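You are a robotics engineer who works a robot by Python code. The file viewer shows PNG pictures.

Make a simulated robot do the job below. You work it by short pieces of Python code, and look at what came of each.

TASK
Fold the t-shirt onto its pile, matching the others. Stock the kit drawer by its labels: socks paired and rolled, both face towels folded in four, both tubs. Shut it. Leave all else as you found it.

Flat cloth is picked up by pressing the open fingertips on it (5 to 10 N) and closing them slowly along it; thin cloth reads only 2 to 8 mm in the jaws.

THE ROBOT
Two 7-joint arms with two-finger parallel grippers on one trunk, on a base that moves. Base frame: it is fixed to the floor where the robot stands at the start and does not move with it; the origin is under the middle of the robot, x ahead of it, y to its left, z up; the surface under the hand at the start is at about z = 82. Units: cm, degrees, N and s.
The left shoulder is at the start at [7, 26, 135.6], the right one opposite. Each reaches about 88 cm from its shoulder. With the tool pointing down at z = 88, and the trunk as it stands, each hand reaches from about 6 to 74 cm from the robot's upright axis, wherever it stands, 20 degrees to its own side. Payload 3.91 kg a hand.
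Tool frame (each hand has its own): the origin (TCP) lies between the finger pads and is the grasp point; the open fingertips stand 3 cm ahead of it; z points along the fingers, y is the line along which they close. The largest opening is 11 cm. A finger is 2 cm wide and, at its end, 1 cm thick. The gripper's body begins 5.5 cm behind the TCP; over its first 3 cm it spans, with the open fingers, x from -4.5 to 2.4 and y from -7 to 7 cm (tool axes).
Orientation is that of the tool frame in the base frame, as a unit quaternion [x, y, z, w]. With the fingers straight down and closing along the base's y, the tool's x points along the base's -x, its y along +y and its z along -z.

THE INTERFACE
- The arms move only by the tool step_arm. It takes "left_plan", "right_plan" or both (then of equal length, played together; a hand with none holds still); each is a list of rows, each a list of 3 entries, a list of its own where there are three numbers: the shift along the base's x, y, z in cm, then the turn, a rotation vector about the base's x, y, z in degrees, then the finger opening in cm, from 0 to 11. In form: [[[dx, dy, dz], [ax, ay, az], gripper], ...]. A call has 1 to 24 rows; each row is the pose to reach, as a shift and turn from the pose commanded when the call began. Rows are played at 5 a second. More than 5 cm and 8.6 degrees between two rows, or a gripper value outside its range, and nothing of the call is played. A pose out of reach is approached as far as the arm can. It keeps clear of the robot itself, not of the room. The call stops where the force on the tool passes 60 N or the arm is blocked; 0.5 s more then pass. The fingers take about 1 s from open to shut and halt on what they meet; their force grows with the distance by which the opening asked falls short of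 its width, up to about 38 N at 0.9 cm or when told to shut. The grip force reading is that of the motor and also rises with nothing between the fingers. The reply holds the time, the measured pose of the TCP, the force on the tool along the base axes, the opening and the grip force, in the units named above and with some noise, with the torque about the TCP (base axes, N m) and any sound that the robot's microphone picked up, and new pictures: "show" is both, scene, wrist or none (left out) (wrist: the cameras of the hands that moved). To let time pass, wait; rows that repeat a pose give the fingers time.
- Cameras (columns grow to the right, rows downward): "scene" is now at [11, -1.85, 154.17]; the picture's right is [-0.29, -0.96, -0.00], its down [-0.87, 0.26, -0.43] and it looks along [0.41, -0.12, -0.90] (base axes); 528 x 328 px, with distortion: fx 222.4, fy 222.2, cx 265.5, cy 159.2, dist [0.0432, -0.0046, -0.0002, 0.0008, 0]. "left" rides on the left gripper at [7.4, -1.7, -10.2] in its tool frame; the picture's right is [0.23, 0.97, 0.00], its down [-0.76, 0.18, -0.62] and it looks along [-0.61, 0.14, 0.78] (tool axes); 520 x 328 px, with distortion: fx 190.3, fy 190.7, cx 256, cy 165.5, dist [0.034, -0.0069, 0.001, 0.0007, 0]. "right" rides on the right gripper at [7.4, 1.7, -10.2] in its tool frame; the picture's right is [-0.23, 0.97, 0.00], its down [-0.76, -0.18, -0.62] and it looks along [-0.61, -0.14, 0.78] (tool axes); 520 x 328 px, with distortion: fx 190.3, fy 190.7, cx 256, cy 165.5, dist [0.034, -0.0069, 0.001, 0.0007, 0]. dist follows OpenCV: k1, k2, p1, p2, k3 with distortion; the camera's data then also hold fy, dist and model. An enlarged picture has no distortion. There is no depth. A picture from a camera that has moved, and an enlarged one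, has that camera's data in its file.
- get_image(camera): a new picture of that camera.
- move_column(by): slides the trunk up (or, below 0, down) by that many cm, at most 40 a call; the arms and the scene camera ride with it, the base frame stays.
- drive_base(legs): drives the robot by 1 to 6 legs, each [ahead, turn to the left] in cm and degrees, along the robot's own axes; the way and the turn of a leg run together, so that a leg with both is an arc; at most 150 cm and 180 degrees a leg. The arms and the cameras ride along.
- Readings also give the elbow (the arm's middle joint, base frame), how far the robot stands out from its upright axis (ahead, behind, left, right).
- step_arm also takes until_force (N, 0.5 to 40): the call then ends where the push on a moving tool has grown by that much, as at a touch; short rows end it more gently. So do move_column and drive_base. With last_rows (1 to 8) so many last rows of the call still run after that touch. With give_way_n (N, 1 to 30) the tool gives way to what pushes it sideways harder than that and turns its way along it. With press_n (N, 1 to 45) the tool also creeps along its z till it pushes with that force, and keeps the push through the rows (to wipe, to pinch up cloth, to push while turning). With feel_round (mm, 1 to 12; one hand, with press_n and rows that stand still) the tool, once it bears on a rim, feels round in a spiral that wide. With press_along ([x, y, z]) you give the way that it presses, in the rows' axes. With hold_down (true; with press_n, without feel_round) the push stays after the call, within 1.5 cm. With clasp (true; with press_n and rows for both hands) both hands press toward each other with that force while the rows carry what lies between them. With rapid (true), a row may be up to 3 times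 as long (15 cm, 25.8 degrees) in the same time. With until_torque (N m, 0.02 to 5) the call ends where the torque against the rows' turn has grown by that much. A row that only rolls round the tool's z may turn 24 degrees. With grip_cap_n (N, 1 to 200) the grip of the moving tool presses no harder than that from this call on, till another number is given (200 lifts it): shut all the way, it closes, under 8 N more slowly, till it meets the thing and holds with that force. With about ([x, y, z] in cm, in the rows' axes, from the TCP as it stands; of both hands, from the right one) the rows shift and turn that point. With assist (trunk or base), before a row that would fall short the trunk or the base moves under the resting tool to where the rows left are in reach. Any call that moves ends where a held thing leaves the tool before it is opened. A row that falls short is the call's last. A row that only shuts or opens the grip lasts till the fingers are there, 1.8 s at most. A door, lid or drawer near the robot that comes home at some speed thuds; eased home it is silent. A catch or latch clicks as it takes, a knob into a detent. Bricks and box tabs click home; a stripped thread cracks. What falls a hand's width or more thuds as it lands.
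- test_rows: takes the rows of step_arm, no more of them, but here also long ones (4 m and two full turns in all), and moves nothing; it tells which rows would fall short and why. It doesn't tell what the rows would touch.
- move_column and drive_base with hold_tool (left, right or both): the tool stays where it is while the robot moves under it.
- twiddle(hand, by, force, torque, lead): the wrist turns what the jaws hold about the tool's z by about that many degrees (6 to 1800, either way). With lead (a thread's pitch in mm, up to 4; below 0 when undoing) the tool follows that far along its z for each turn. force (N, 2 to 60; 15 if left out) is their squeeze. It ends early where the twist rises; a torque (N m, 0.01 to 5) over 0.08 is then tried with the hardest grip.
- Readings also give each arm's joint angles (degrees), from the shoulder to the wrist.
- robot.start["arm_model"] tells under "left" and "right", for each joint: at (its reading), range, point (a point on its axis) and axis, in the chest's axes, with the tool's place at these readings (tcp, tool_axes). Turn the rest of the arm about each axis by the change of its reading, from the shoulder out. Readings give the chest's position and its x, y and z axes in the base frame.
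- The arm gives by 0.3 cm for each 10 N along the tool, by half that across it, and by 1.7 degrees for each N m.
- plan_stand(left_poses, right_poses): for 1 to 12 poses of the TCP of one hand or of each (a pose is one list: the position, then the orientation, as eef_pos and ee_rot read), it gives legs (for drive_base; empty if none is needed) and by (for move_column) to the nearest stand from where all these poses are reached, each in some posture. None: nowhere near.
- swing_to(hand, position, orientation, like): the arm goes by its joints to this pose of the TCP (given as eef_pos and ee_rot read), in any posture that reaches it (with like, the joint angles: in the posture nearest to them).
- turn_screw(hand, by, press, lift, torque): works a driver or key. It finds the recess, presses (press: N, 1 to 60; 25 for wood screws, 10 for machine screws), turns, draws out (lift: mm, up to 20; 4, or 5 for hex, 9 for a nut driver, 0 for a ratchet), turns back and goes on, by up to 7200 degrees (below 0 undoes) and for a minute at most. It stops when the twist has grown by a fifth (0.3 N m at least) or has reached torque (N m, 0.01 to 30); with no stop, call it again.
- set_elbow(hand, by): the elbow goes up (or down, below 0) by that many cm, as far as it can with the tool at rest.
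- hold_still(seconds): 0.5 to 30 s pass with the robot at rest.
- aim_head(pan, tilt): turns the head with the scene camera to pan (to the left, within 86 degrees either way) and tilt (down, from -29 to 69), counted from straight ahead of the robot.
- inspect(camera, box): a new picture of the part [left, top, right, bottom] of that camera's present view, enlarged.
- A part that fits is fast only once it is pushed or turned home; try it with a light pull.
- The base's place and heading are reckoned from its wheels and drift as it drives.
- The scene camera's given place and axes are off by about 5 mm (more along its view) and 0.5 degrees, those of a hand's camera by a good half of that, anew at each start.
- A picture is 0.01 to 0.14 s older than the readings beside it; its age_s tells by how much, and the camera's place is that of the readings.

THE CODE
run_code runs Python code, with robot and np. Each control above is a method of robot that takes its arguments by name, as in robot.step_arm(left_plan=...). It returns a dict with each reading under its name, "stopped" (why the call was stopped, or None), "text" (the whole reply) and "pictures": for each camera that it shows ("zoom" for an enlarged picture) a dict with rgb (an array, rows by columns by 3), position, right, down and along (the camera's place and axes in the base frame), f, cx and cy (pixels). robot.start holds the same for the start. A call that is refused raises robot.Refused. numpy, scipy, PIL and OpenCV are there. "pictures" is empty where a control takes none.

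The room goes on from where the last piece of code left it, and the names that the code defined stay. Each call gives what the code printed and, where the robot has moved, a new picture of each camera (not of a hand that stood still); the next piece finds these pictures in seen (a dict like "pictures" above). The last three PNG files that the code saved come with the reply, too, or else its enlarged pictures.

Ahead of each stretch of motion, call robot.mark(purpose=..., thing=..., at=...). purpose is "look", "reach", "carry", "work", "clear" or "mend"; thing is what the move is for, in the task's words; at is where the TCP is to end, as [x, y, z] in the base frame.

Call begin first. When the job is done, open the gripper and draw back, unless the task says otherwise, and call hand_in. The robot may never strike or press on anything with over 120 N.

Request:
begin()

```text
The code runs in /workdir/runs/start0.
time: 0.0
left_eef_pos: [45.15, 7.07, 91.35]
left_ee_rot: [0.0, 1.0, 0.0, 0.0]
left_force: [0.0, 0.0, 0.0]
left_torque: [0.0, 0.0, 0.0]
left_opening: 11.0
left_gripper_force: 0.2
left_joint angles: [14.4, -6.3, -26.7, 99.4, 2.3, -115.1, 25.3]
left_elbow: [19.0, 20.5, 100.0]
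right_eef_pos: [41.06, -35.0, 91.99]
right_ee_rot: [0.001, 1.0, 0.0, 0.0]
right_force: [0.0, 0.0, 0.0]
right_torque: [0.0, 0.0, 0.0]
right_opening: 11.0
right_gripper_force: 0.0
right_joint angles: [55.0, 52.5, -75.3, 109.6, -83.7, -24.1, 143.1]
right_elbow: [28.3, -54.2, 121.7]
trunk travel left (down, up): [-86.6, 7.4]
robot x, y, heading: [0.03, 0.1, -0.1]
stands out: [50.0, 28.0, 32.0, 62.0]
chest position: [0.02, -0.02, 135.61]
chest axes: [[1.0, 0.0, -0.0001], [0.0, 1.0, 0.0002], [0.0001, -0.0002, 1.0]]
head pan, tilt: [-16.9, 64.7]
at 0 s; pictures: scene, right, left
```

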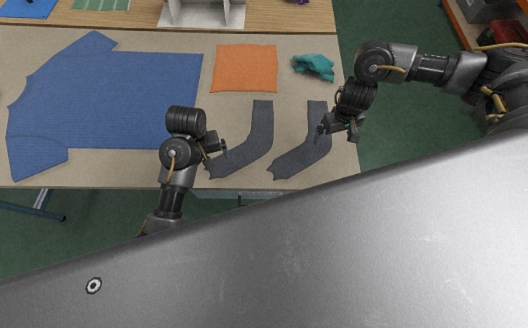

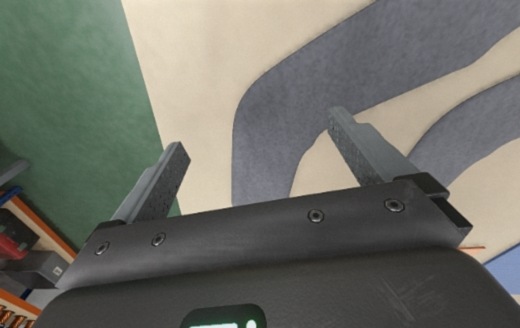

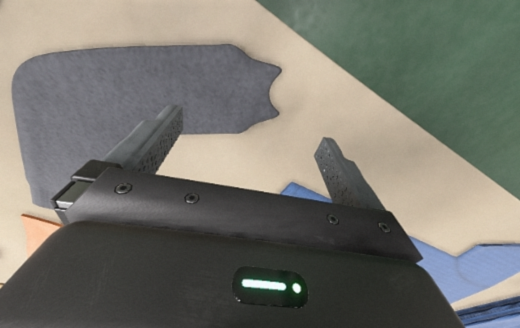

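```python
import json
print(robot.start.keys())
print(robot.start['arm_model'])
for k,v in robot.start['pictures'].items():
    print(k,{kk:vv for kk,vv in v.items() if kk!='rgb'})
from PIL import Image
def save(p,name,scale=1):
    im=Image.fromarray(p['rgb'] if isinstance(p,dict) else p)
    if scale!=1: im=im.resize((int(im.width*scale),int(im.height*scale)),Image.LANCZOS)
    im.save(name)
r=robot.inspect(camera='scene',box=[0,0,380,236])
print(r['text'])
z=r['pictures']['zoom']; print({kk:vv for kk,vv in z.items() if kk!='rgb'}, z['rgb'].shape)
```

```text
dict_keys(['stopped', 'text', 'time', 'left_eef_pos', 'left_ee_rot', 'left_force', 'left_torque', 'left_opening', 'left_gripper_force', 'left_joint angles', 'left_elbow', 'right_eef_pos', 'right_ee_rot', 'right_force', 'right_torque', 'right_opening', 'right_gripper_force', 'right_joint angles', 'right_elbow', 'trunk travel left (down, up)', 'robot x, y, heading', 'stands out', 'chest position', 'chest axes', 'head pan, tilt', 'pictures', 'arm_model'])
{'left': {'at': [14.44, -6.32, -26.72, 99.38, 2.34, -115.1, 25.3], 'range': [[-66.0, 170.0], [-23.0, 147.0], [-147.0, 147.0], [2.0, 144.0], [-84.0, 84.0], [-115.0, 115.0], [-172.0, 172.0]], 'point': [[6.98, 18.8, 0.0], [6.98, 26.04, 0.0], [9.8, 24.79, -10.92], [19.01, 20.48, -35.58], [38.78, 10.1, -28.54], [45.13, 7.11, -25.25], [45.13, 7.11, -30.75]], 'axis': [[0.0, -1.0, 0.0002], [0.9684, 0.0, 0.2495], [-0.248, 0.1102, 0.9625], [-0.46, -0.8878, -0.0169], [-0.3836, 0.1815, 0.9055], [-0.4268, -0.9043, 0.0005], [0.0001, 0.0005, 1.0]], 'slides': [False, False, False, False, False, False, False], 'tcp': [45.13, 7.1, -44.25], 'tool_axes': [[-1.0, -0.0005, 0.0001], [-0.0005, 1.0, -0.0005], [-0.0001, -0.0005, -1.0]]}, 'right': {'at': [54.98, 52.49, -75.26, 109.63, -83.69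, -24.06, 143.14], 'range': [[-66.0, 170.0], [-23.0, 147.0], [-147.0, 147.0], [2.0, 144.0], [-84.0, 84.0], [-115.0, 115.0], [-172.0, 172.0]], 'point': [[6.98, -18.76, 0.01], [6.98, -25.99, 0.01], [12.64, -35.0, -3.95], [28.25, -54.18, -13.92], [43.55, -36.83, -17.53], [41.03, -34.94, -24.61], [41.03, -34.95, -30.11]], 'axis': [[0.0, -1.0, 0.0002], [-0.5737, -0.0001, -0.8191], [0.4987, -0.7933, -0.3492], [0.3895, -0.1548, 0.9079], [0.7298, -0.5495, -0.4068], [0.6012, 0.7991, -0.0007], [0.0003, -0.0011, -1.0]], 'slides': [False, False, False, False, False, False, False], 'tcp': [41.04, -34.96, -43.61], 'tool_axes': [[-1.0, 0.0017, -0.0003], [0.0017, 1.0, -0.0011], [0.0003, -0.0011, -1.0]]}}
scene {'position': array([ 11.  ,  -1.85, 154.17]), 'right': array([-2.915e-01, -9.566e-01, -1.000e-04]), 'down': array([-0.8651,  0.2637, -0.4267]), 'along': array([ 0.4082, -0.1243, -0.9044]), 'f': 222.4, 'cx': 265.5, 'cy': 159.2, 'fy': 222.2, 'dist': array([ 0.0432, -0.0046, -0.0002,  0.0008,  0.    ]), 'model': 'radial', 'age_s': 0.048}
right {'position': array([ 33.53, -33.23, 102.16]), 'right': array([ 2.279e-01,  9.737e-01, -9.000e-04]), 'down': array([ 0.761 , -0.1775,  0.624 ]), 'along': array([ 0.6074, -0.1429, -0.7814]), 'f': 190.3, 'cx': 256.0, 'cy': 165.5, 'fy': 190.7, 'dist': array([ 0.034 , -0.0069,  0.001 ,  0.0007,  0.    ]), 'model': 'radial', 'age_s': 0.035}
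left {'position': array([ 37.77,   5.48, 101.63]), 'right': array([-2.287e-01,  9.735e-01, -4.000e-04]), 'down': array([0.7612, 0.1791, 0.6234]), 'along': array([ 0.6069,  0.1422, -0.7819]), 'f': 190.3, 'cx': 256.0, 'cy': 165.5, 'fy': 190.7, 'dist': array([ 0.034 , -0.0069,  0.001 ,  0.0007,  0.    ]), 'model': 'radial', 'age_s': 0.027}
1.42 times; it has an f, cx and cy of its own
{'position': array([ 11.  ,  -1.85, 154.17]), 'right': array([-2.915e-01, -9.566e-01, -1.000e-04]), 'down': array([-0.8651,  0.2637, -0.4267]), 'along': array([ 0.4082, -0.1243, -0.9044]), 'f': 314.9, 'cx': 363.5, 'cy': 220.4, 'age_s': 0.048} (328, 528, 3)
at 0 s; pictures: 002_zoom.png
```

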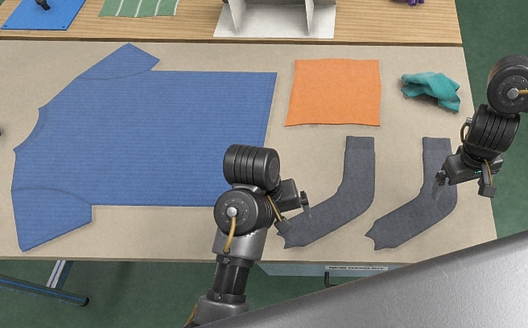

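```python
robot.mark(purpose='look',thing='table, pile and tubs',at=[45,7,91])
r=robot.aim_head(pan=10,tilt=42)
print(r['text'])
P1=r['pictures']['scene']
save(P1,'a.png',2)
```

```text
time: 1.3
left_eef_pos: [45.16, 7.07, 91.35]
left_ee_rot: [0.0, 1.0, 0.0, 0.0]
left_force: [-0.2, -0.2, 0.0]
left_torque: [0.01, -0.03, 0.01]
left_opening: 11.0
left_gripper_force: 0.0
left_joint angles: [14.4, -6.3, -26.7, 99.4, 2.3, -115.1, 25.3]
left_elbow: [19.0, 20.5, 100.0]
right_eef_pos: [41.07, -35.0, 91.99]
right_ee_rot: [0.001, 1.0, 0.0, 0.0]
right_force: [-0.1, -0.1, 0.1]
right_torque: [0.01, -0.01, 0.0]
right_opening: 11.0
right_gripper_force: 0.1
right_joint angles: [55.0, 52.5, -75.3, 109.6, -83.7, -24.1, 143.1]
right_elbow: [28.3, -54.2, 121.7]
trunk travel left (down, up): [-86.6, 7.4]
robot x, y, heading: [0.03, 0.1, -0.1]
stands out: [50.0, 28.0, 32.0, 62.0]
chest position: [0.02, -0.03, 135.61]
chest axes: [[1.0, 0.0, -0.0002], [0.0, 1.0, 0.0002], [0.0002, -0.0002, 1.0]]
head pan, tilt: [10.0, 41.9]
at 1 s; pictures: scene, a.png
```

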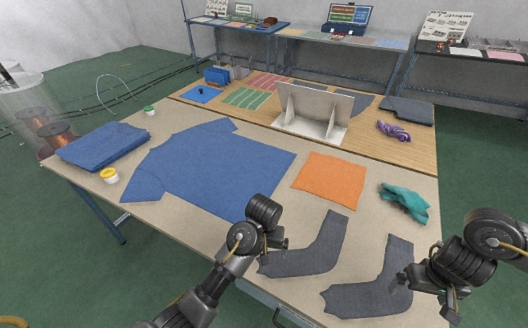

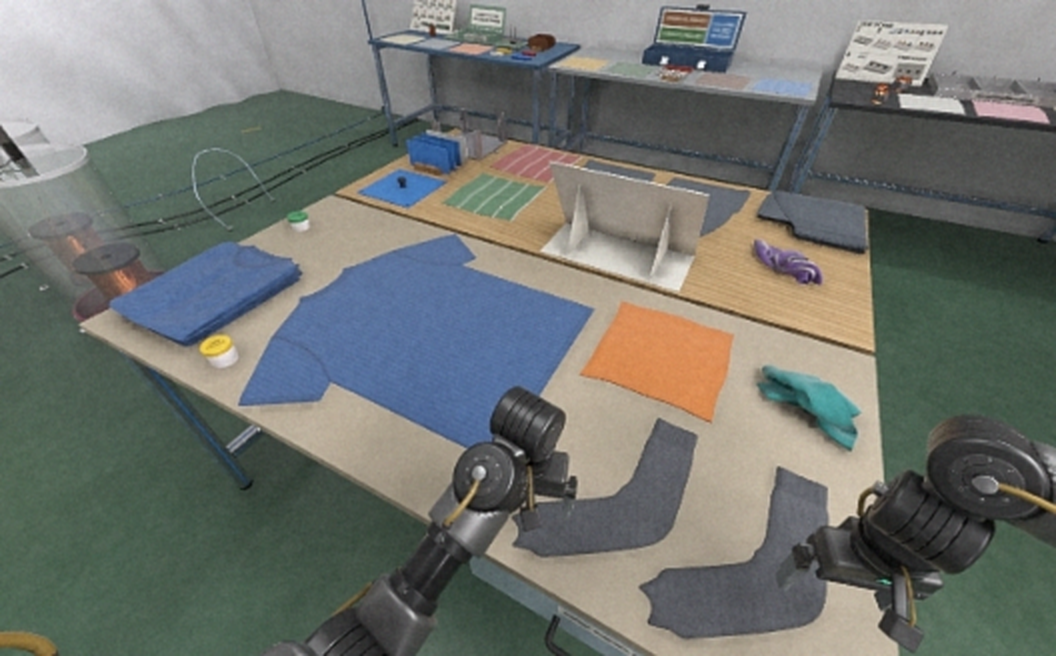

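```python
Z={}
for n,b in dict(pile=[40,95,170,195],towel=[280,140,450,240],drawer=[220,260,340,328]).items():
    r=robot.inspect(camera='scene',box=b); Z[n]=r['pictures']['zoom']; save(Z[n],n+'.png',2)
```

```text
at 1 s; pictures: pile.png, towel.png, drawer.png
```

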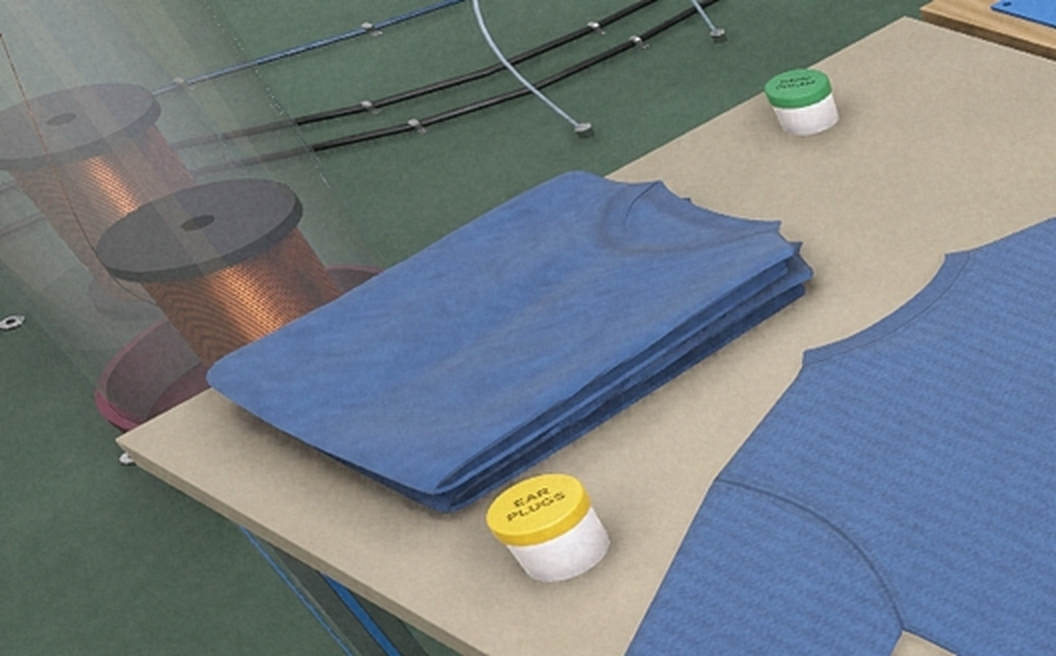

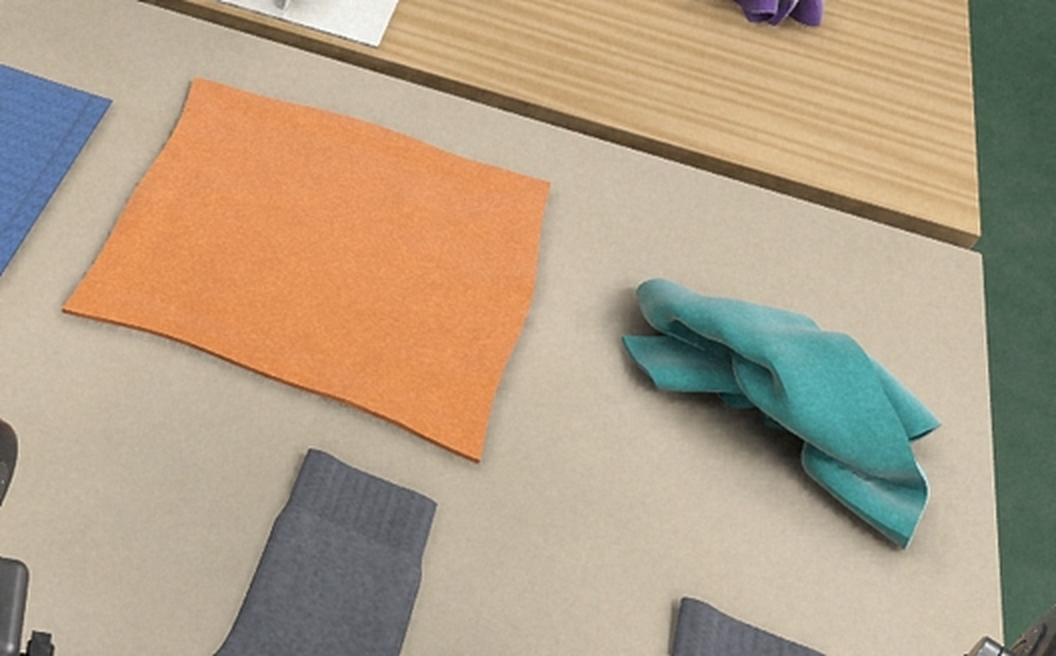

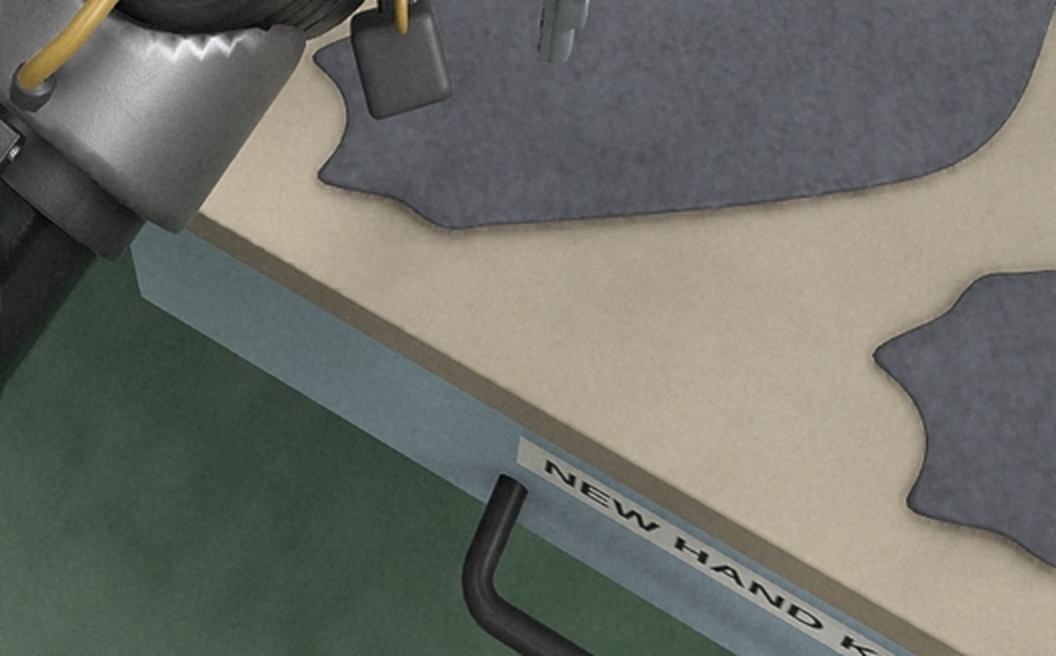

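```python
import cv2
from scipy.spatial.transform import Rotation as Rot
np.set_printoptions(precision=2,suppress=True,linewidth=150)
def K_(p): return np.array([[p['f'],0,p['cx']],[0,p.get('fy',p['f']),p['cy']],[0,0,1.]])
def ray(p,u,v):
    d=np.array(p.get('dist',np.zeros(5)),float)
    xy=cv2.undistortPointsIter(np.array([[[u,v]]],float),K_(p),d,None,None,(3,50,1e-9))[0,0] if hasattr(cv2,'undistortPointsIter') else cv2.undistortPoints(np.array([[[u,v]]],float),K_(p),d)[0,0]
    w=xy[0]*p['right']+xy[1]*p['down']+p['along']
    return w/np.linalg.norm(w)
def onz(p,u,v,z=82.):
    w=ray(p,u,v); o=np.array(p['position']); return o+w*(z-o[2])/w[2]
def proj(p,X):
    X=np.asarray(X,float); D=X-np.array(p['position'])
    x=D@p['right'];y=D@p['down'];zz=D@p['along']
    x=x/zz;y=y/zz
    k1,k2,p1,p2,k3=p.get('dist',np.zeros(5))
    r2=x*x+y*y; f=1+k1*r2+k2*r2**2+k3*r2**3
    xd=x*f+2*p1*x*y+p2*(r2+2*x*x); yd=y*f+p1*(r2+2*y*y)+2*p2*x*y
    u=p['f']*xd+p['cx']; v=p.get('fy',p['f'])*yd+p['cy']
    bad=(zz<=0)|(r2>4.5)
    return np.stack([np.where(bad,-1e4,u),np.where(bad,-1e4,v)],-1)
def tri(obs):
    A=np.zeros((3,3));b=np.zeros(3)
    for p,u,v in obs:
        w=ray(p,u,v);M=np.eye(3)-np.outer(w,w);A+=M;b+=M@p['position']
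    X=np.linalg.solve(A,b)
    return X,[float(np.linalg.norm(np.cross(X-p['position'],ray(p,u,v)))) for p,u,v in obs]
def top(p,xr,yr,z=82.,s=6,grid=10,name=None):
    xs=np.arange(xr[1],xr[0],-1/s); ys=np.arange(yr[1],yr[0],-1/s)
    Y,X=np.meshgrid(ys,xs); uv=proj(p,np.stack([X,Y,np.full_like(X,z)],-1)).astype(np.float32)
    im=cv2.remap(p['rgb'],uv[...,0],uv[...,1],cv2.INTER_CUBIC)
    im=np.ascontiguousarray(im)
    if grid:
        ov=im.copy()
        for x in range(int(np.ceil(xr[0]/grid))*grid,int(xr[1])+1,grid):
            r_=int((xr[1]-x)*s); cv2.line(ov,(0,r_),(im.shape[1],r_),(255,255,255),1); cv2.putText(im,str(x),(2,r_-2),0,0.4,(255,255,0),1)
        for y in range(int(np.ceil(yr[0]/grid))*grid,int(yr[1])+1,grid):
            c=int((yr[1]-y)*s); cv2.line(ov,(c,0),(c,im.shape[0]),(255,255,255),1); cv2.putText(im,str(y),(c+2,12),0,0.4,(255,255,0),1)
        im=cv2.addWeighted(im,0.75,ov,0.25,0)
    if name: Image.fromarray(im).save(name)
    return im
S0=robot.start['pictures']['scene'];L0=robot.start['pictures']['left'];R0=robot.start['pictures']['right']
top(P1,[10,160],[-60,130],name='t1.png',s=6)
top(S0,[10,130],[-60,110],name='t0.png',s=6)
# sock toe tips, left camera and scene
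for uv in [(281,68),(278,115)]: print(onz(L0,*uv))
for uv in [(316/2,57/2),(320/2,177/2)]: print(onz(Z['drawer'],*uv))
print(tri([(L0,281,68),(Z['drawer'],320/2,177/2)]),tri([(L0,278,115),(Z['drawer'],316/2,57/2)]))
```

```text
[41.18  8.66 82.  ]
[45.64  9.77 82.  ]
[46.09 10.51 82.  ]
[41.84  9.47 82.  ]
(array([41.01,  8.83, 83.78]), [0.46781767572755495, 0.46781767572755384]) (array([48.07, 11.05, 76.7 ]), [0.30111234061713077, 0.3011123406171628])
at 1 s; pictures: t1.png, t0.png
```

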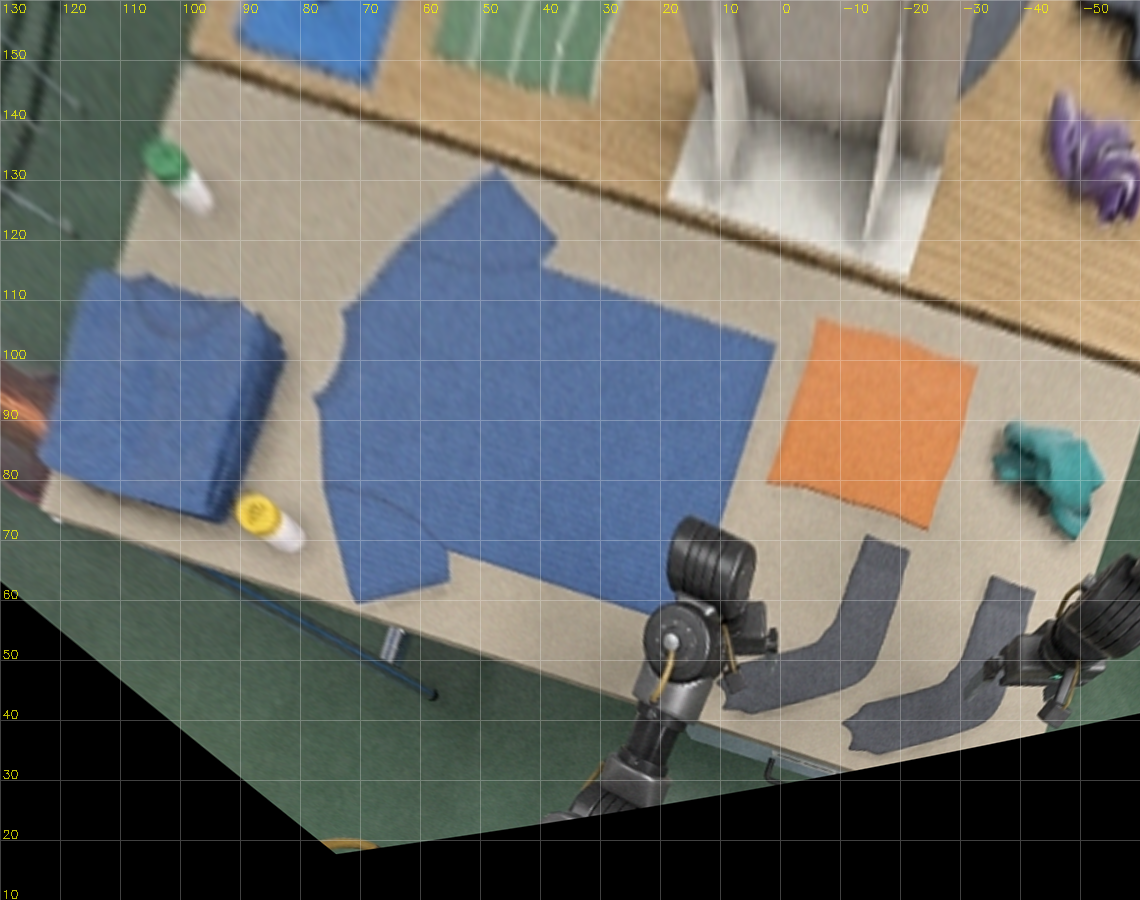

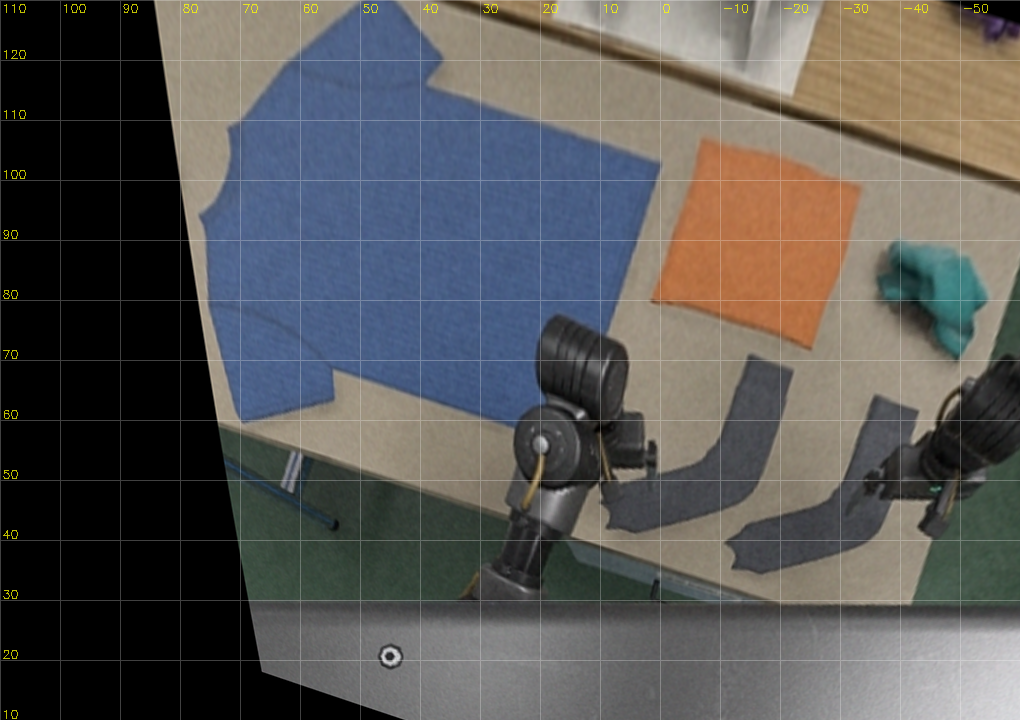

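```python
TH=np.radians(-18.0)
def setframe(th):
    global TH,EU,EV
    TH=th; EU=np.array([np.cos(th),np.sin(th),0]); EV=np.array([-np.sin(th),np.cos(th),0])
setframe(TH)
OFF=np.zeros(3)
def W(u,v,z): return u*EU+v*EV+np.array([0,0,z])+OFF
def T(X): X=np.asarray(X)-OFF; return np.array([X@EU,X@EV,X[2]])
def ttop(p,ur,vr,z=82.,s=6,grid=10,name=None):
    us=np.arange(ur[1],ur[0],-1/s); vs=np.arange(vr[1],vr[0],-1/s)
    V,U=np.meshgrid(vs,us); X=U[...,None]*EU+V[...,None]*EV+np.array([0,0,z])+OFF
    uv=proj(p,X).astype(np.float32)
    im=np.ascontiguousarray(cv2.remap(p['rgb'],uv[...,0],uv[...,1],cv2.INTER_CUBIC))
    if grid:
        ov=im.copy()
        for x in range(int(np.ceil(ur[0]/grid))*grid,int(ur[1])+1,grid):
            r_=int(round((ur[1]-x)*s)); cv2.line(ov,(0,r_),(im.shape[1],r_),(255,255,255),1)
        for y in range(int(np.ceil(vr[0]/grid))*grid,int(vr[1])+1,grid):
            c=int(round((vr[1]-y)*s)); cv2.line(ov,(c,0),(c,im.shape[0]),(255,255,255),1)
        im=cv2.addWeighted(im,0.78,ov,0.22,0)
        for x in range(int(np.ceil(ur[0]/grid))*grid,int(ur[1])+1,grid):
            cv2.putText(im,str(x),(2,int((ur[1]-x)*s)-2),0,0.42,(255,255,0),1)
        for y in range(int(np.ceil(vr[0]/grid))*grid,int(vr[1])+1,grid):
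            cv2.putText(im,str(y),(int((vr[1]-y)*s)+2,12),0,0.42,(255,255,0),1)
    if name: Image.fromarray(im).save(name)
    return im
r=robot.inspect(camera='scene',box=[105,105,305,235]); Z['shirt']=r['pictures']['zoom']
ttop(Z['shirt'],[28,118],[25,115],s=10,name='t1.png')
r=robot.inspect(camera='scene',box=[100,110,188,165]); Z['neck']=r['pictures']['zoom']; save(Z['neck'],'neck.png',2)
ttop(P1,[20,120],[-40,150],s=6,name='t0.png')
```

```text
at 1 s; pictures: t1.png, neck.png, t0.png
```

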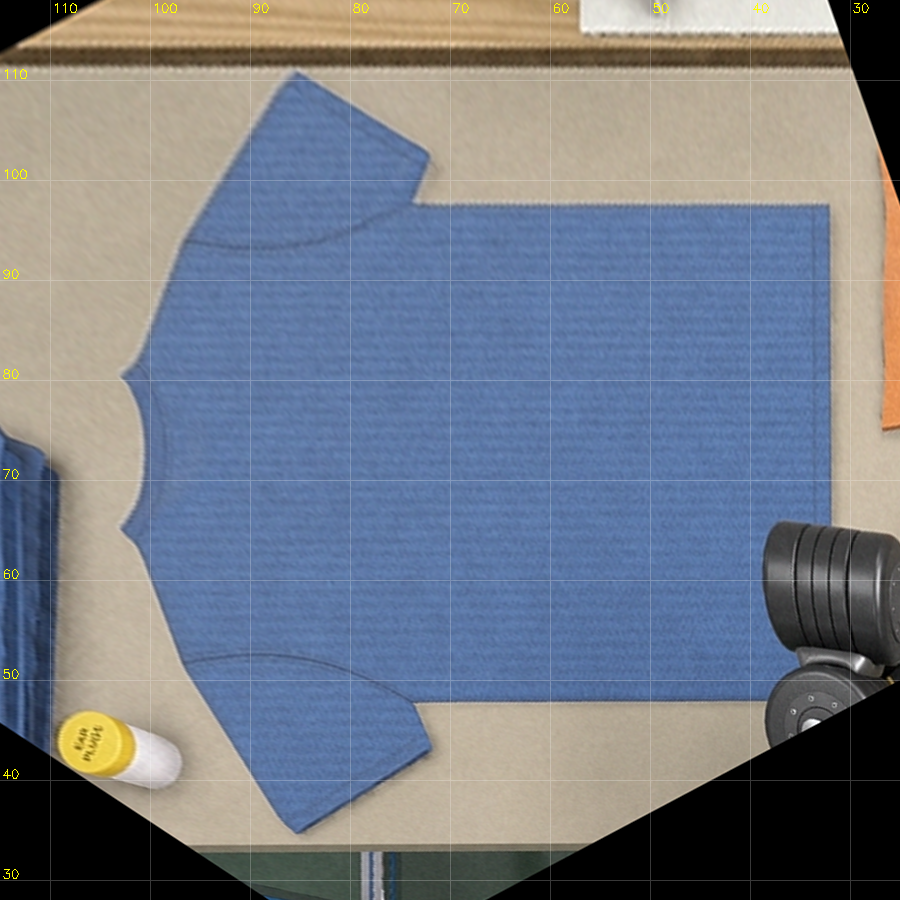

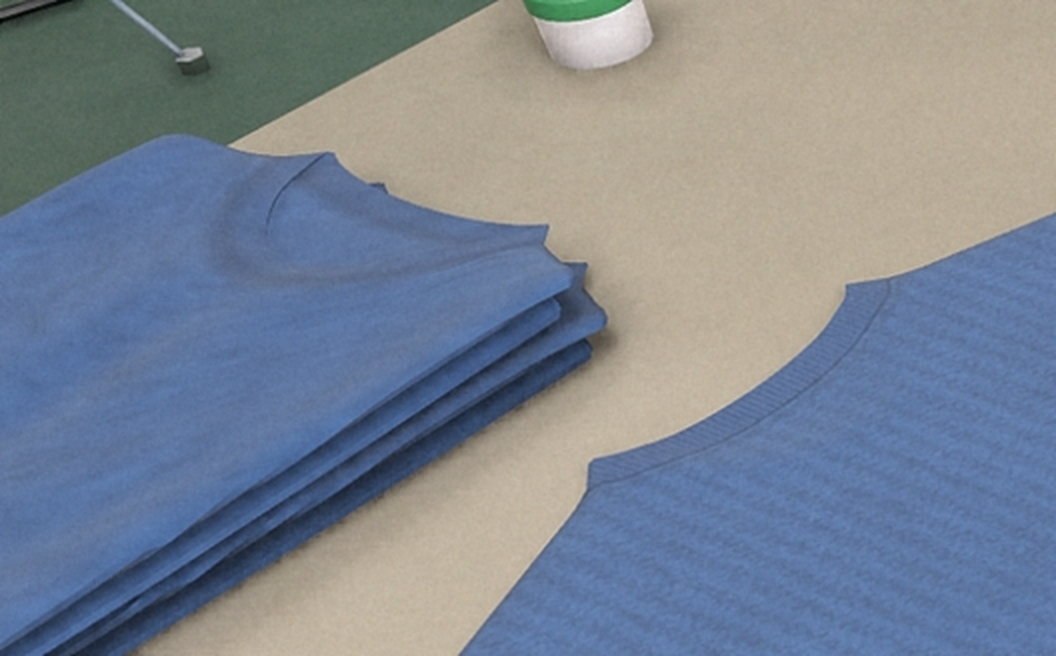

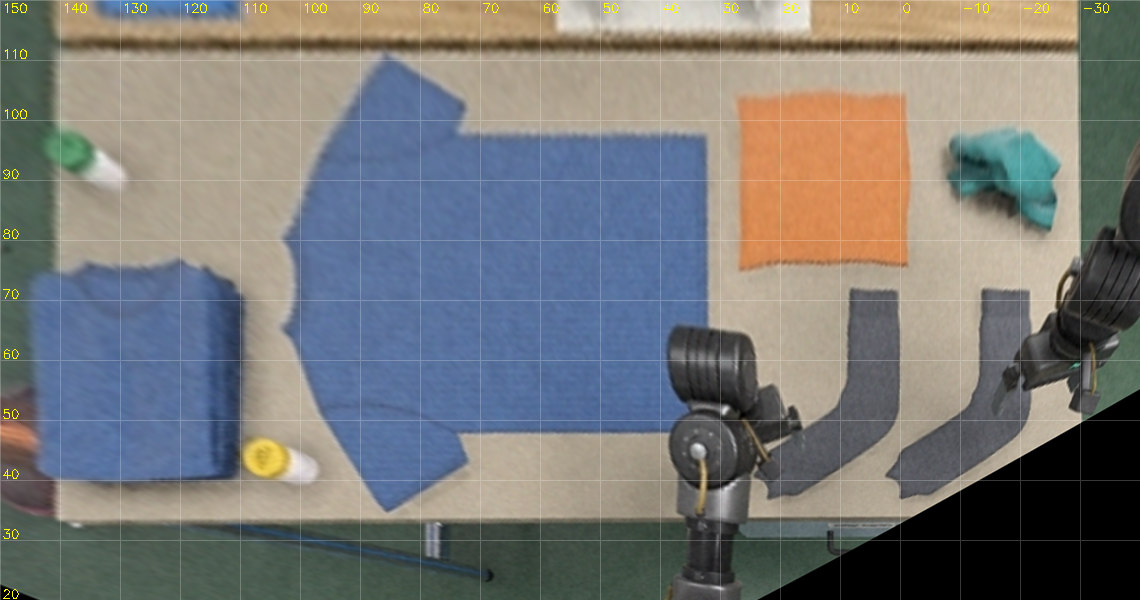

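```python
AM=robot.start['arm_model']
def fk(h,q,full=False):
    m=AM[h]; Rm=np.eye(3); t=np.zeros(3); pts=[];axs=[]
    for i in range(7):
        a=np.array(m['axis'][i]); a=a/np.linalg.norm(a); p=np.array(m['point'][i])
        pts.append(Rm@p+t); axs.append(Rm@a)
        Ri=Rot.from_rotvec(a*np.radians(q[i]-m['at'][i])).as_matrix()
        t=Rm@(p-Ri@p)+t; Rm=Rm@Ri
    P=Rm@np.array(m['tcp'])+t; Rt=Rm@np.array(m['tool_axes']).T
    return (P,Rt,np.array(pts),np.array(axs)) if full else (P,Rt)
for h in ['left','right']:
    P,Rt,pts,axs=fk(h,np.zeros(7),True); print(h,P,Rt,pts,axs,sep='\n')
for tgt in [(-25,-7,-5),(-30,-7,-5),(-35,-7,-5),(-40,-7,-5)]:
    r=robot.test_rows(left_plan=[[list(tgt),[0,0,0],11]]); print(tgt,r['text'])
for tgt in [(-20,35,-5),(-25,35,-5),(-30,35,-5),(-35,35,-5)]:
    r=robot.test_rows(right_plan=[[list(tgt),[0,0,0],11]]); print(tgt,r['text'])
print(r.keys())
```

```text
left
[  7.    26.03 -87.8 ]
[[-1.  0.  0.]
 [ 0.  1.  0.]
 [-0.  0. -1.]]
[[  6.98  18.8    0.  ]
 [  6.98  26.04  -0.  ]
 [  6.99  26.04 -11.35]
 [ 10.09  26.03 -37.84]
 [  7.    26.03 -61.05]
 [  7.    26.03 -68.8 ]
 [  7.    26.03 -74.3 ]]
[[ 0. -1.  0.]
 [ 1. -0.  0.]
 [-0.  0.  1.]
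 [-0. -1.  0.]
 [ 1. -0.  0.]
 [-0. -1. -0.]
 [-0. -0.  1.]]
right
[  7.   -25.99 -87.78]
[[-1.  0.  0.]
 [ 0.  1. -0.]
 [-0. -0. -1.]]
[[  6.98 -18.76   0.01]
 [  6.98 -25.99   0.01]
 [  6.98 -26.   -11.34]
 [ 10.09 -26.   -37.82]
 [  7.   -26.   -61.03]
 [  6.99 -26.   -68.78]
 [  6.99 -26.   -74.28]]
[[ 0. -1.  0.]
 [-1.  0. -0.]
 [ 0. -0. -1.]
 [-0. -1.  0.]
 [-1.  0. -0.]
 [ 0. -1.  0.]
 [ 0. -0. -1.]]
(-25, -7, -5) every row is in reach
(-30, -7, -5) left hand would fall short: row 1 (row 1: joint 6 at its end (1 is at the shoulder); short by 28.9 cm and 0.0 degrees; another posture of the arm reaches the last pose; with assist the robot looks for a place from which the rows are in reach)
(-35, -7, -5) left hand would fall short: row 1 (row 1: joint 6 at its end (1 is at the shoulder); short by 34.6 cm and 0.0 degrees; another posture of the arm reaches the last pose; with assist the robot looks for a place from which the rows are in reach)
(-40, -7, -5) left hand would fall short: row 1 (row 1: joint 6 at its end (1 is at the shoulder); short by 39.7 cm and 0.0 degrees; another posture of the arm reaches the last pose; with assist the robot looks for a place from which the rows are in reach)
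(-20, 35, -5) right hand would fall short: row 1 (row 1: joint 5, 7 at its end (1 is at the shoulder); short by 27.2 cm and 0.0 degrees; another posture of the arm reaches the last pose; with assist the robot looks for a place from which the rows are in reach)
(-25, 35, -5) right hand would fall short: row 1 (row 1: joint 5, 7 at its end (1 is at the shoulder); short by 30.6 cm and 0.0 degrees; another posture of the arm reaches the last pose; with assist the robot looks for a place from which the rows are in reach)
(-30, 35, -5) right hand would fall short: row 1 (row 1: joint 5, 7 at its end (1 is at the shoulder); short by 33.8 cm and 0.0 degrees; another posture of the arm reaches the last pose; with assist the robot looks for a place from which the rows are in reach)
(-35, 35, -5) right hand would fall short: row 1 (row 1: joint 5, 7 at its end (1 is at the shoulder); short by 37.3 cm and 0.0 degrees; another posture of the arm reaches the last pose; with assist the robot looks for a place from which the rows are in reach)
dict_keys(['stopped', 'text', 'right hand would fall short', 'pictures'])
at 1 s; pictures: scene
```

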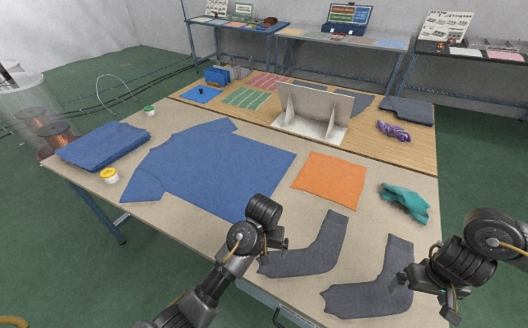

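```python
import time
t0=time.time()
for x in [10,5,0,-5,-10,-15]:
    r=robot.test_rows(left_plan=[[[x-45.16,5-7.07,-5],[0,0,0],11]]); print(x,r['text'][:260])
print(time.time()-t0)
r=robot.plan_stand(left_poses=[[30,10,20,0,1,0,0]]); print(r['text'])
for x in [40,35,30,25,20,10]:
  for z in [5,15,25,35]:
    r=robot.plan_stand(left_poses=[[x,15,z,0,1,0,0]]); print(x,z,r.get('legs'),r.get('by'))
print(time.time()-t0)
```

```text
10 left hand would fall short: row 1 (row 1: joint 6 at its end (1 is at the shoulder); short by 34.4 cm and 0.0 degrees; another posture of the arm reaches the last pose; with assist the robot looks for a place from which the rows are in reach)
5 left hand would fall short: row 1 (row 1: joint 6 at its end (1 is at the shoulder); short by 39.3 cm and 0.0 degrees; another posture of the arm reaches the last pose; with assist the robot looks for a place from which the rows are in reach)
0 left hand would fall short: row 1 (row 1: joint 6 at its end (1 is at the shoulder); short by 44.2 cm and 0.0 degrees; no clear posture reaches the last pose from here; it does with the base -10.0 cm ahead and 0.0 to the left; it does with the tool turned by [
-5 left hand would fall short: row 1 (row 1: joint 6 at its end (1 is at the shoulder); short by 49.2 cm and 0.0 degrees; no clear posture reaches the last pose from here; it does with the base -10.0 cm ahead and 0.0 to the left; with assist the robot looks for a
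-10 left hand would fall short: row 1 (row 1: joint 6 at its end (1 is at the shoulder); short by 54.5 cm and 0.0 degrees; no clear posture reaches the last pose from here; it does with the base 20.0 cm ahead and 0.0 to the left; with assist the robot looks for a 
-15 left hand would fall short: row 1 (row 1: joint 6 at its end (1 is at the shoulder); short by 59.7 cm and 0.0 degrees; no clear posture reaches the last pose from here; it does with the base 10.0 cm ahead and 0.0 to the left; with assist the robot looks for a 
1.7427282333374023
legs: [[0.0, -90.0], [7.5, 0.0], [0.0, 90.0]]
by: -50.0
40 5 [] -80.0
40 15 [] -60.0
40 25 [] -50.0
40 35 [] -40.0
35 5 [[0.0, -90.0], [7.5, 0.0], [0.0, 90.0]] -80.0
35 15 [] -60.0
35 25 [] -50.0
35 35 [] -40.0
30 5 [[-7.5, 0.0]] -80.0
30 15 [[0.0, -90.0], [7.5, 0.0], [0.0, 90.0]] -60.0
30 25 [] -50.0
30 35 [] -40.0
25 5 [[0.0, -90.0], [15.0, 0.0], [0.0, 90.0]] -60.0
25 15 [[0.0, -90.0], [15.0, 0.0], [0.0, 90.0]] -50.0
25 25 [[-7.5, 0.0]] -50.0
25 35 [] -30.0
20 5 [[0.0, 63.4], [-16.77, 0.0], [0.0, -63.4]] -60.0
20 15 [[0.0, -90.0], [15.0, 0.0], [0.0, 90.0]] -50.0
20 25 [[0.0, 45.0], [-10.61, 0.0], [0.0, -45.0]] -40.0
20 35 [] -30.0
10 5 [[0.0, 45.0], [-21.21, 0.0], [0.0, -45.0]] -60.0
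10 15 [[0.0, 45.0], [-21.21, 0.0], [0.0, -45.0]] -50.0
10 25 [[0.0, 45.0], [-21.21, 0.0], [0.0, -45.0]] -40.0
10 35 [] -30.0
6.713685035705566
at 1 s; pictures: scene
```

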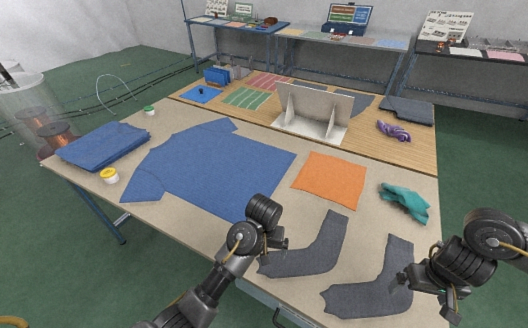

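```python
from scipy.optimize import least_squares
from scipy.spatial.transform import Slerp
from scipy.interpolate import PchipInterpolator
R0m=Rot.from_quat([0,1,0,0])
def rz(a): return Rot.from_euler('z',a,degrees=True)
def ry(a): return Rot.from_euler('y',a,degrees=True)
def rx(a): return Rot.from_euler('x',a,degrees=True)
def oloc(yaw=0,fwd=0,left=0):
    # tool down, yawed; then tip leaned toward +x by fwd and toward +y by left
    return rx(left)*ry(-fwd)*rz(yaw)*R0m
def O(yaw=0,fwd=0,left=0): return rz(np.degrees(TH))*oloc(yaw,fwd,left)
LIM={h:np.array(AM[h]['range']) for h in AM}
def ik(h,P,Rt,q0,wc=0.0,wp=0.002):
    lo,hi=LIM[h].T; Rm=Rt.as_matrix(); q0=np.clip(np.array(q0,float),lo+.01,hi-.01)
    def res(q):
        p,r=fk(h,q); n=(q-(lo+hi)/2)/((hi-lo)/2)
        return np.r_[p-P,20*Rot.from_matrix(r@Rm.T).as_rotvec(),0.25*n**4,wp*(q-q0)]
    s=least_squares(res,q0,bounds=(lo,hi),max_nfev=60)
    return s.x,np.linalg.norm(s.fun[:3]),np.degrees(np.linalg.norm(s.fun[3:6])/20)
def chk(h,poses,q0,cz=135.6):
    q=q0
    for P,Rt in poses:
        q,e,ea=ik(h,np.array(P)-[0,0,cz],Rt,q); el=fk(h,q,True)[2][3]+[0,0,cz]
        print(h,np.round(P),np.round(q),'err %.1f %.1f'%(e,ea),'elbow',np.round(el))
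    return q
qL=[14,10,0,90,0,-100,0]
chk('left',[([25,25,100],oloc(-90)),([24,25,85],oloc(-90)),([45,25,108],oloc(-90)),([67,25,87],oloc(-90,-10))],qL)
chk('right',[([35,-26,100],oloc(90)),([36,-26,85],oloc(90)),([45,-26,96],oloc(90)),([55,-26,87],oloc(90,-20))],qL)
print('far')
chk('left',[([81,25,85],oloc(0,30)),([59,25,108],oloc(0,40)),([38,25,86],oloc(0,50))],qL,cz=118)
chk('right',[([69,-26,85],oloc(0,10)),([59,-26,96],oloc(0,30)),([50,-26,86],oloc(0,50))],qL,cz=118)
```

```text
left [ 25  25 100] [  39.   44. -107.  144.   84. -115.  -70.] err 5.5 1.7 elbow [ 25.  50. 112.]
left [24 25 85] [  -8.   33.  -53.  128.   63. -104.  -93.] err 0.0 0.0 elbow [  4.  45. 103.]
left [ 45  25 108] [  57.   44. -100.  142.   84. -115.  -75.] err 3.8 24.8 elbow [ 31.  50. 119.]
left [67 25 87] [ 60.  -1.  -0.  11.   0. -79. -89.] err 0.5 1.4 elbow [ 41.  25. 119.]
right [ 35 -26 100] [  46.   46. -103.  144.   84. -115.  -73.] err 1.7 11.2 elbow [ 27. -51. 115.]
right [ 36 -26  85] [   0.   19.  -32.  112.   54. -111. -109.] err 0.0 0.0 elbow [ 10. -37.  99.]
right [ 45 -26  96] [   8.    0.   -0.  115.    0. -115.  -90.] err 2.0 8.2 elbow [ 15. -26.  99.]
right [ 55 -26  87] [  33.    0.   -1.   61.    1. -114.  -91.] err 0.0 0.0 elbow [ 30. -26. 106.]
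far
left [81 25 85] [ 57.   1.  -3.  41.  -5. -68.   7.] err 0.0 0.0 elbow [ 40.  26. 100.]
left [ 59  25 108] [  40.   -0.   -2.  122.    0. -115.    2.] err 1.7 7.2 elbow [34. 26. 91.]
left [38 25 86] [-19. -11.   4. 144.  -0. -73. -12.] err 2.1 1.2 elbow [-2. 19. 82.]
right [ 69 -26  85] [  46.    0.   -1.   69.    2. -104.   -2.] err 0.0 0.0 elbow [ 36. -26.  94.]
right [ 59 -26  96] [  32.    0.   -0.  115.    0. -115.   -0.] err 0.4 1.8 elbow [ 30. -26.  88.]
right [ 50 -26  86] [  1.   6.  -8. 131.  13. -81.  -3.] err 0.0 0.0 elbow [ 10. -30.  80.]
at 1 s; pictures: none, as the robot has not moved
```

```python
rng=np.random.default_rng(0)
def fam(h,P,Rt,cz=135.6,n=25,show=True):
    out=[]
    for i in range(n):
        q0=rng.uniform(*LIM[h].T); q,e,ea=ik(h,np.array(P,float)-[0,0,cz],Rt,q0,wp=0.0002)
        if e<0.3 and ea<1 and not any(np.abs(q-o).max()<20 for o in out): out.append(q)
    if show:
        for q in out: print(h,P,np.round(q),'elbow',np.round(fk(h,q,True)[2][3]+[0,0,cz]))
        if not out: print(h,P,'none')
    return out
t0=time.time()
for P in [[24,25,85],[45,25,100],[66,25,87]]: fam('left',P,oloc(-90),n=14)
for P in [[36,-26,85],[45,-26,95],[55,-26,87]]: fam('right',P,oloc(90),n=14)
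print(time.time()-t0)
```

```text
left [24, 25, 85] [  59.   37. -119.  128.  -65.  -48.   86.] elbow [ 34.  47. 118.]
left [45, 25, 100] [  95.   35. -119.  115.  -65.   -7.   78.] elbow [ 40.  45. 137.]
left [66, 25, 87] [  74.    2. -135.   23.  -52.   31.   38.] elbow [ 43.  25. 123.]
left [66, 25, 87] [ 51.   6.  -7.  30. -46. -77. -44.] elbow [ 38.  29. 114.]
left [66, 25, 87] [ 74.  -5. 135.  24.  51.  32. 142.] elbow [ 43.  25. 123.]
left [66, 25, 87] [ 43.  -1.  -1.  44.   7. -88. -96.] elbow [ 35.  25. 110.]
right [36, -26, 85] [  65.   39. -111.  112.  -62.  -31.   69.] elbow [ 35. -48. 122.]
right [36, -26, 85] [  -6.    6.  -10.  114.   17. -108.  -96.] elbow [  6. -30.  98.]
right [45, -26, 95] [102. -23. 147. 111.  38.  -6. 100.] elbow [ 42. -13. 140.]
right [45, -26, 95] [  86.   36. -116.  110.  -64.  -12.   72.] elbow [ 39. -46. 132.]
right [55, -26, 87] [  74.   27. -108.   73.  -62.   -7.   47.] elbow [ 40. -40. 125.]
right [55, -26, 87] [ 85. -21. 134.  77.  44.   4. 120.] elbow [ 43. -14. 130.]
right [55, -26, 87] [  22.    1.   -3.   81.    8. -104.  -95.] elbow [ 24. -26. 102.]
3.169769525527954
at 1 s; pictures: none, as the robot has not moved
```

```python
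qa=np.array(AM['left']['at'])
qb,e,ea=ik('left',np.array([30,27,100])-[0,0,135.6],oloc(-90),[80,37,-119,125,-65,-30,80]); print(qb,e,ea)
for s in np.linspace(0,1,9):
    P,Rt,pts,_=fk('left',qa+(qb-qa)*s,True); print(np.round(P+[0,0,135.6]),np.round(Rt[:,2],2),np.round(pts[3]+[0,0,135.6]))
r=robot.test_rows(right_plan=[[[36-41.07,-28+35,98-92],[0,0,90],6]]); print(r['text'])
```

```text
[ 101.86   30.98 -141.37  144.    -51.4   -27.33   98.44] 0.06333184420228236 0.14319147165113774
[45.  7. 91.] [-0. -0. -1.] [ 19.  20. 100.]
[ 52.   2. 100.] [ 0.45 -0.02 -0.89] [ 25.  23. 102.]
[ 53.  -4. 108.] [ 0.72 -0.19 -0.67] [ 31.  25. 106.]
[ 50.  -9. 112.] [ 0.76 -0.42 -0.5 ] [ 36.  28. 111.]
[ 45. -10. 111.] [ 0.65 -0.6  -0.47] [ 39.  31. 116.]
[ 41.  -7. 106.] [ 0.47 -0.65 -0.59] [ 41.  34. 122.]
[ 37.   2. 102.] [ 0.31 -0.55 -0.78] [ 42.  37. 128.]
[34. 14. 99.] [ 0.16 -0.3  -0.94] [ 42.  41. 134.]
[ 30.  27. 100.] [-0. -0. -1.] [ 40.  44. 140.]
every row is in reach
at 1 s; pictures: scene
```

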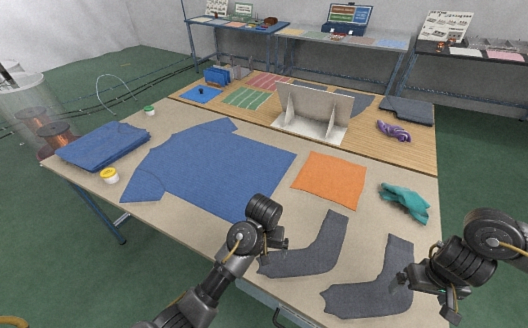

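```python
ST=dict(robot.start)
def upd(r):
    global ST
    if 'left_eef_pos' in r: ST=r
    return r
def pos(h): return np.array(ST[h+'_eef_pos'],float)
def rot(h): return Rot.from_quat(ST[h+'_ee_rot'])
GR={'left':11.,'right':11.}
def brief(r=None):
    r=r or ST
    s='t=%.1f stopped=%s'%(r['time'],r['stopped'])
    for h in ['left','right']:
        s+='\n %s T%s F%s open %.2f gf %.1f q%s el%s'%(h,np.round(T(r[h+'_eef_pos']),2),np.array(r[h+'_force']),r[h+'_opening'],r[h+'_gripper_force'],np.round(r[h+'_joint angles']).astype(int),np.round(T(r[h+'_elbow'])))
    b=r['robot x, y, heading']; s+='\n base T%s hd %.1f chest z %.1f'%(np.round(T([b[0],b[1],0])[:2],1),b[2]-np.degrees(TH),r['chest position'][2])
    known=set(robot.start.keys())
    for k in r:
        if k not in known: s+='\n %s: %s'%(k,r[k])
    print(s)
def mkrows(h,keys,n=None,ease=True):
    # keys: list of (pos(base), Rot or None, grip or None, time in rows)
    p0,r0=pos(h),rot(h); ts=[0];Ps=[p0];Rs=[r0];Gs=[GR[h]]
    for k in keys:
        P,Rk,g,dt=k; ts.append(ts[-1]+dt); Ps.append(Ps[-1] if P is None else np.array(P,float)); Rs.append(Rs[-1] if Rk is None else Rk); Gs.append(Gs[-1] if g is None else g)
    ts=np.array(ts,float); Ps=np.array(Ps); tt=np.arange(1,int(round(ts[-1]))+1)
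    Pi=PchipInterpolator(ts,Ps)(tt) if len(ts)>2 else Ps[0]+np.outer(tt/ts[-1],Ps[1]-Ps[0])
    Ri=Slerp(ts,Rot.concatenate(Rs))(np.minimum(tt,ts[-1])); Gi=np.interp(tt,ts,Gs)
    return [[(Pi[i]-p0).tolist(),(Ri[i]*r0.inv()).as_rotvec(degrees=True).tolist(),float(np.clip(Gi[i],0,11))] for i in range(len(tt))]
def plans(L=None,R=None):
    kw={}
    if L: kw['left_plan']=mkrows('left',L)
    if R: kw['right_plan']=mkrows('right',R)
    if L and R:
        n=max(len(kw['left_plan']),len(kw['right_plan']))
        for k in kw: kw[k]+= [kw[k][-1]]*(n-len(kw[k]))
    return kw
def test(L=None,R=None):
    r=robot.test_rows(**plans(L,R)); print('TEST:',r['text']); return 'every row is in reach' in r['text']
def go(L=None,R=None,quiet=False,check=True,**opt):
    kw=plans(L,R)
    if check:
        t=robot.test_rows(**kw)
        if 'every row is in reach' not in t['text']: raise RuntimeError(t['text'])
    r=upd(robot.step_arm(**kw,**opt))
    for h in ['left','right']:
        if h+'_plan' in kw: GR[h]=kw[h+'_plan'][-1][2]
    if not quiet: brief(r)
    return r
def mark(p,thing,at): robot.mark(purpose=p,thing=thing,at=[float(x) for x in at])
upd(robot.hold_still(seconds=0.5)) if False else None
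mark('reach','t-shirt',W(47,87,95))
qb,e,ea=ik('left',np.array([35,27,95])-[0,0,135.6],oloc(-90),[80,37,-119,125,-65,-30,80]); print(qb)
r=upd(robot.swing_to(hand='left',position=[35,27,95],orientation=oloc(-90).as_quat().tolist(),like=qb.tolist())); brief()
go(R=[([36,-28,95],oloc(90),5,11)])
r=upd(robot.drive_base(legs=[[0,72],[48,0],[18.85,-90]])); brief()
r=upd(robot.aim_head(pan=0,tilt=55)); SA=r['pictures']['scene']
ttop(SA,[20,120],[-10,150],s=7,name='t0.png')
```

```text
[  84.42   40.24 -119.74  129.28  -65.64  -23.84   84.95]
t=4.3 stopped=None
 left T[24.9  36.52 95.  ] F[ 0.1 -0.2  0.5] open 11.00 gf 0.1 q[  83   41 -117  129  -68  -24   85] el[ 20.  58. 130.]
 right T[ 49.88 -20.59  91.96] F[ 0.  -0.1  0.4] open 11.00 gf 0.1 q[ 55  52 -75 110 -84 -24 143] el[ 44. -43. 122.]
 base T[-0.   0.1] hd 17.9 chest z 135.7
t=7.0 stopped=None
 left T[24.94 36.53 94.97] F[ 0.3 -0.4  0.4] open 11.00 gf 0.1 q[  83   41 -117  129  -68  -24   85] el[ 20.  58. 130.]
 right T[ 42.86 -15.45  95.02] F[0. 0. 0.] open 5.00 gf 0.0 q[  80   44 -112  128  -71  -23   81] el[ 49. -37. 129.]
 base T[-0.   0.1] hd 17.9 chest z 135.6
 right joints allow a turn about the tool's z of: [90.0, -250.0]
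t=16.9 stopped=None
 left T[46.85 86.63 94.94] F[ 0.  -0.6  0.4] open 11.00 gf 0.1 q[  83   41 -117  129  -68  -24   85] el[ 49. 108. 130.]
 right T[48.11 31.63 95.04] F[-0.4 -0.1  0. ] open 5.00 gf 0.0 q[  80   44 -112  127  -71  -23   81] el[ 48.   9. 129.]
 base T[12.  59.7] hd 0.5 chest z 135.6
at 18 s; pictures: scene, right, left, t0.png
```

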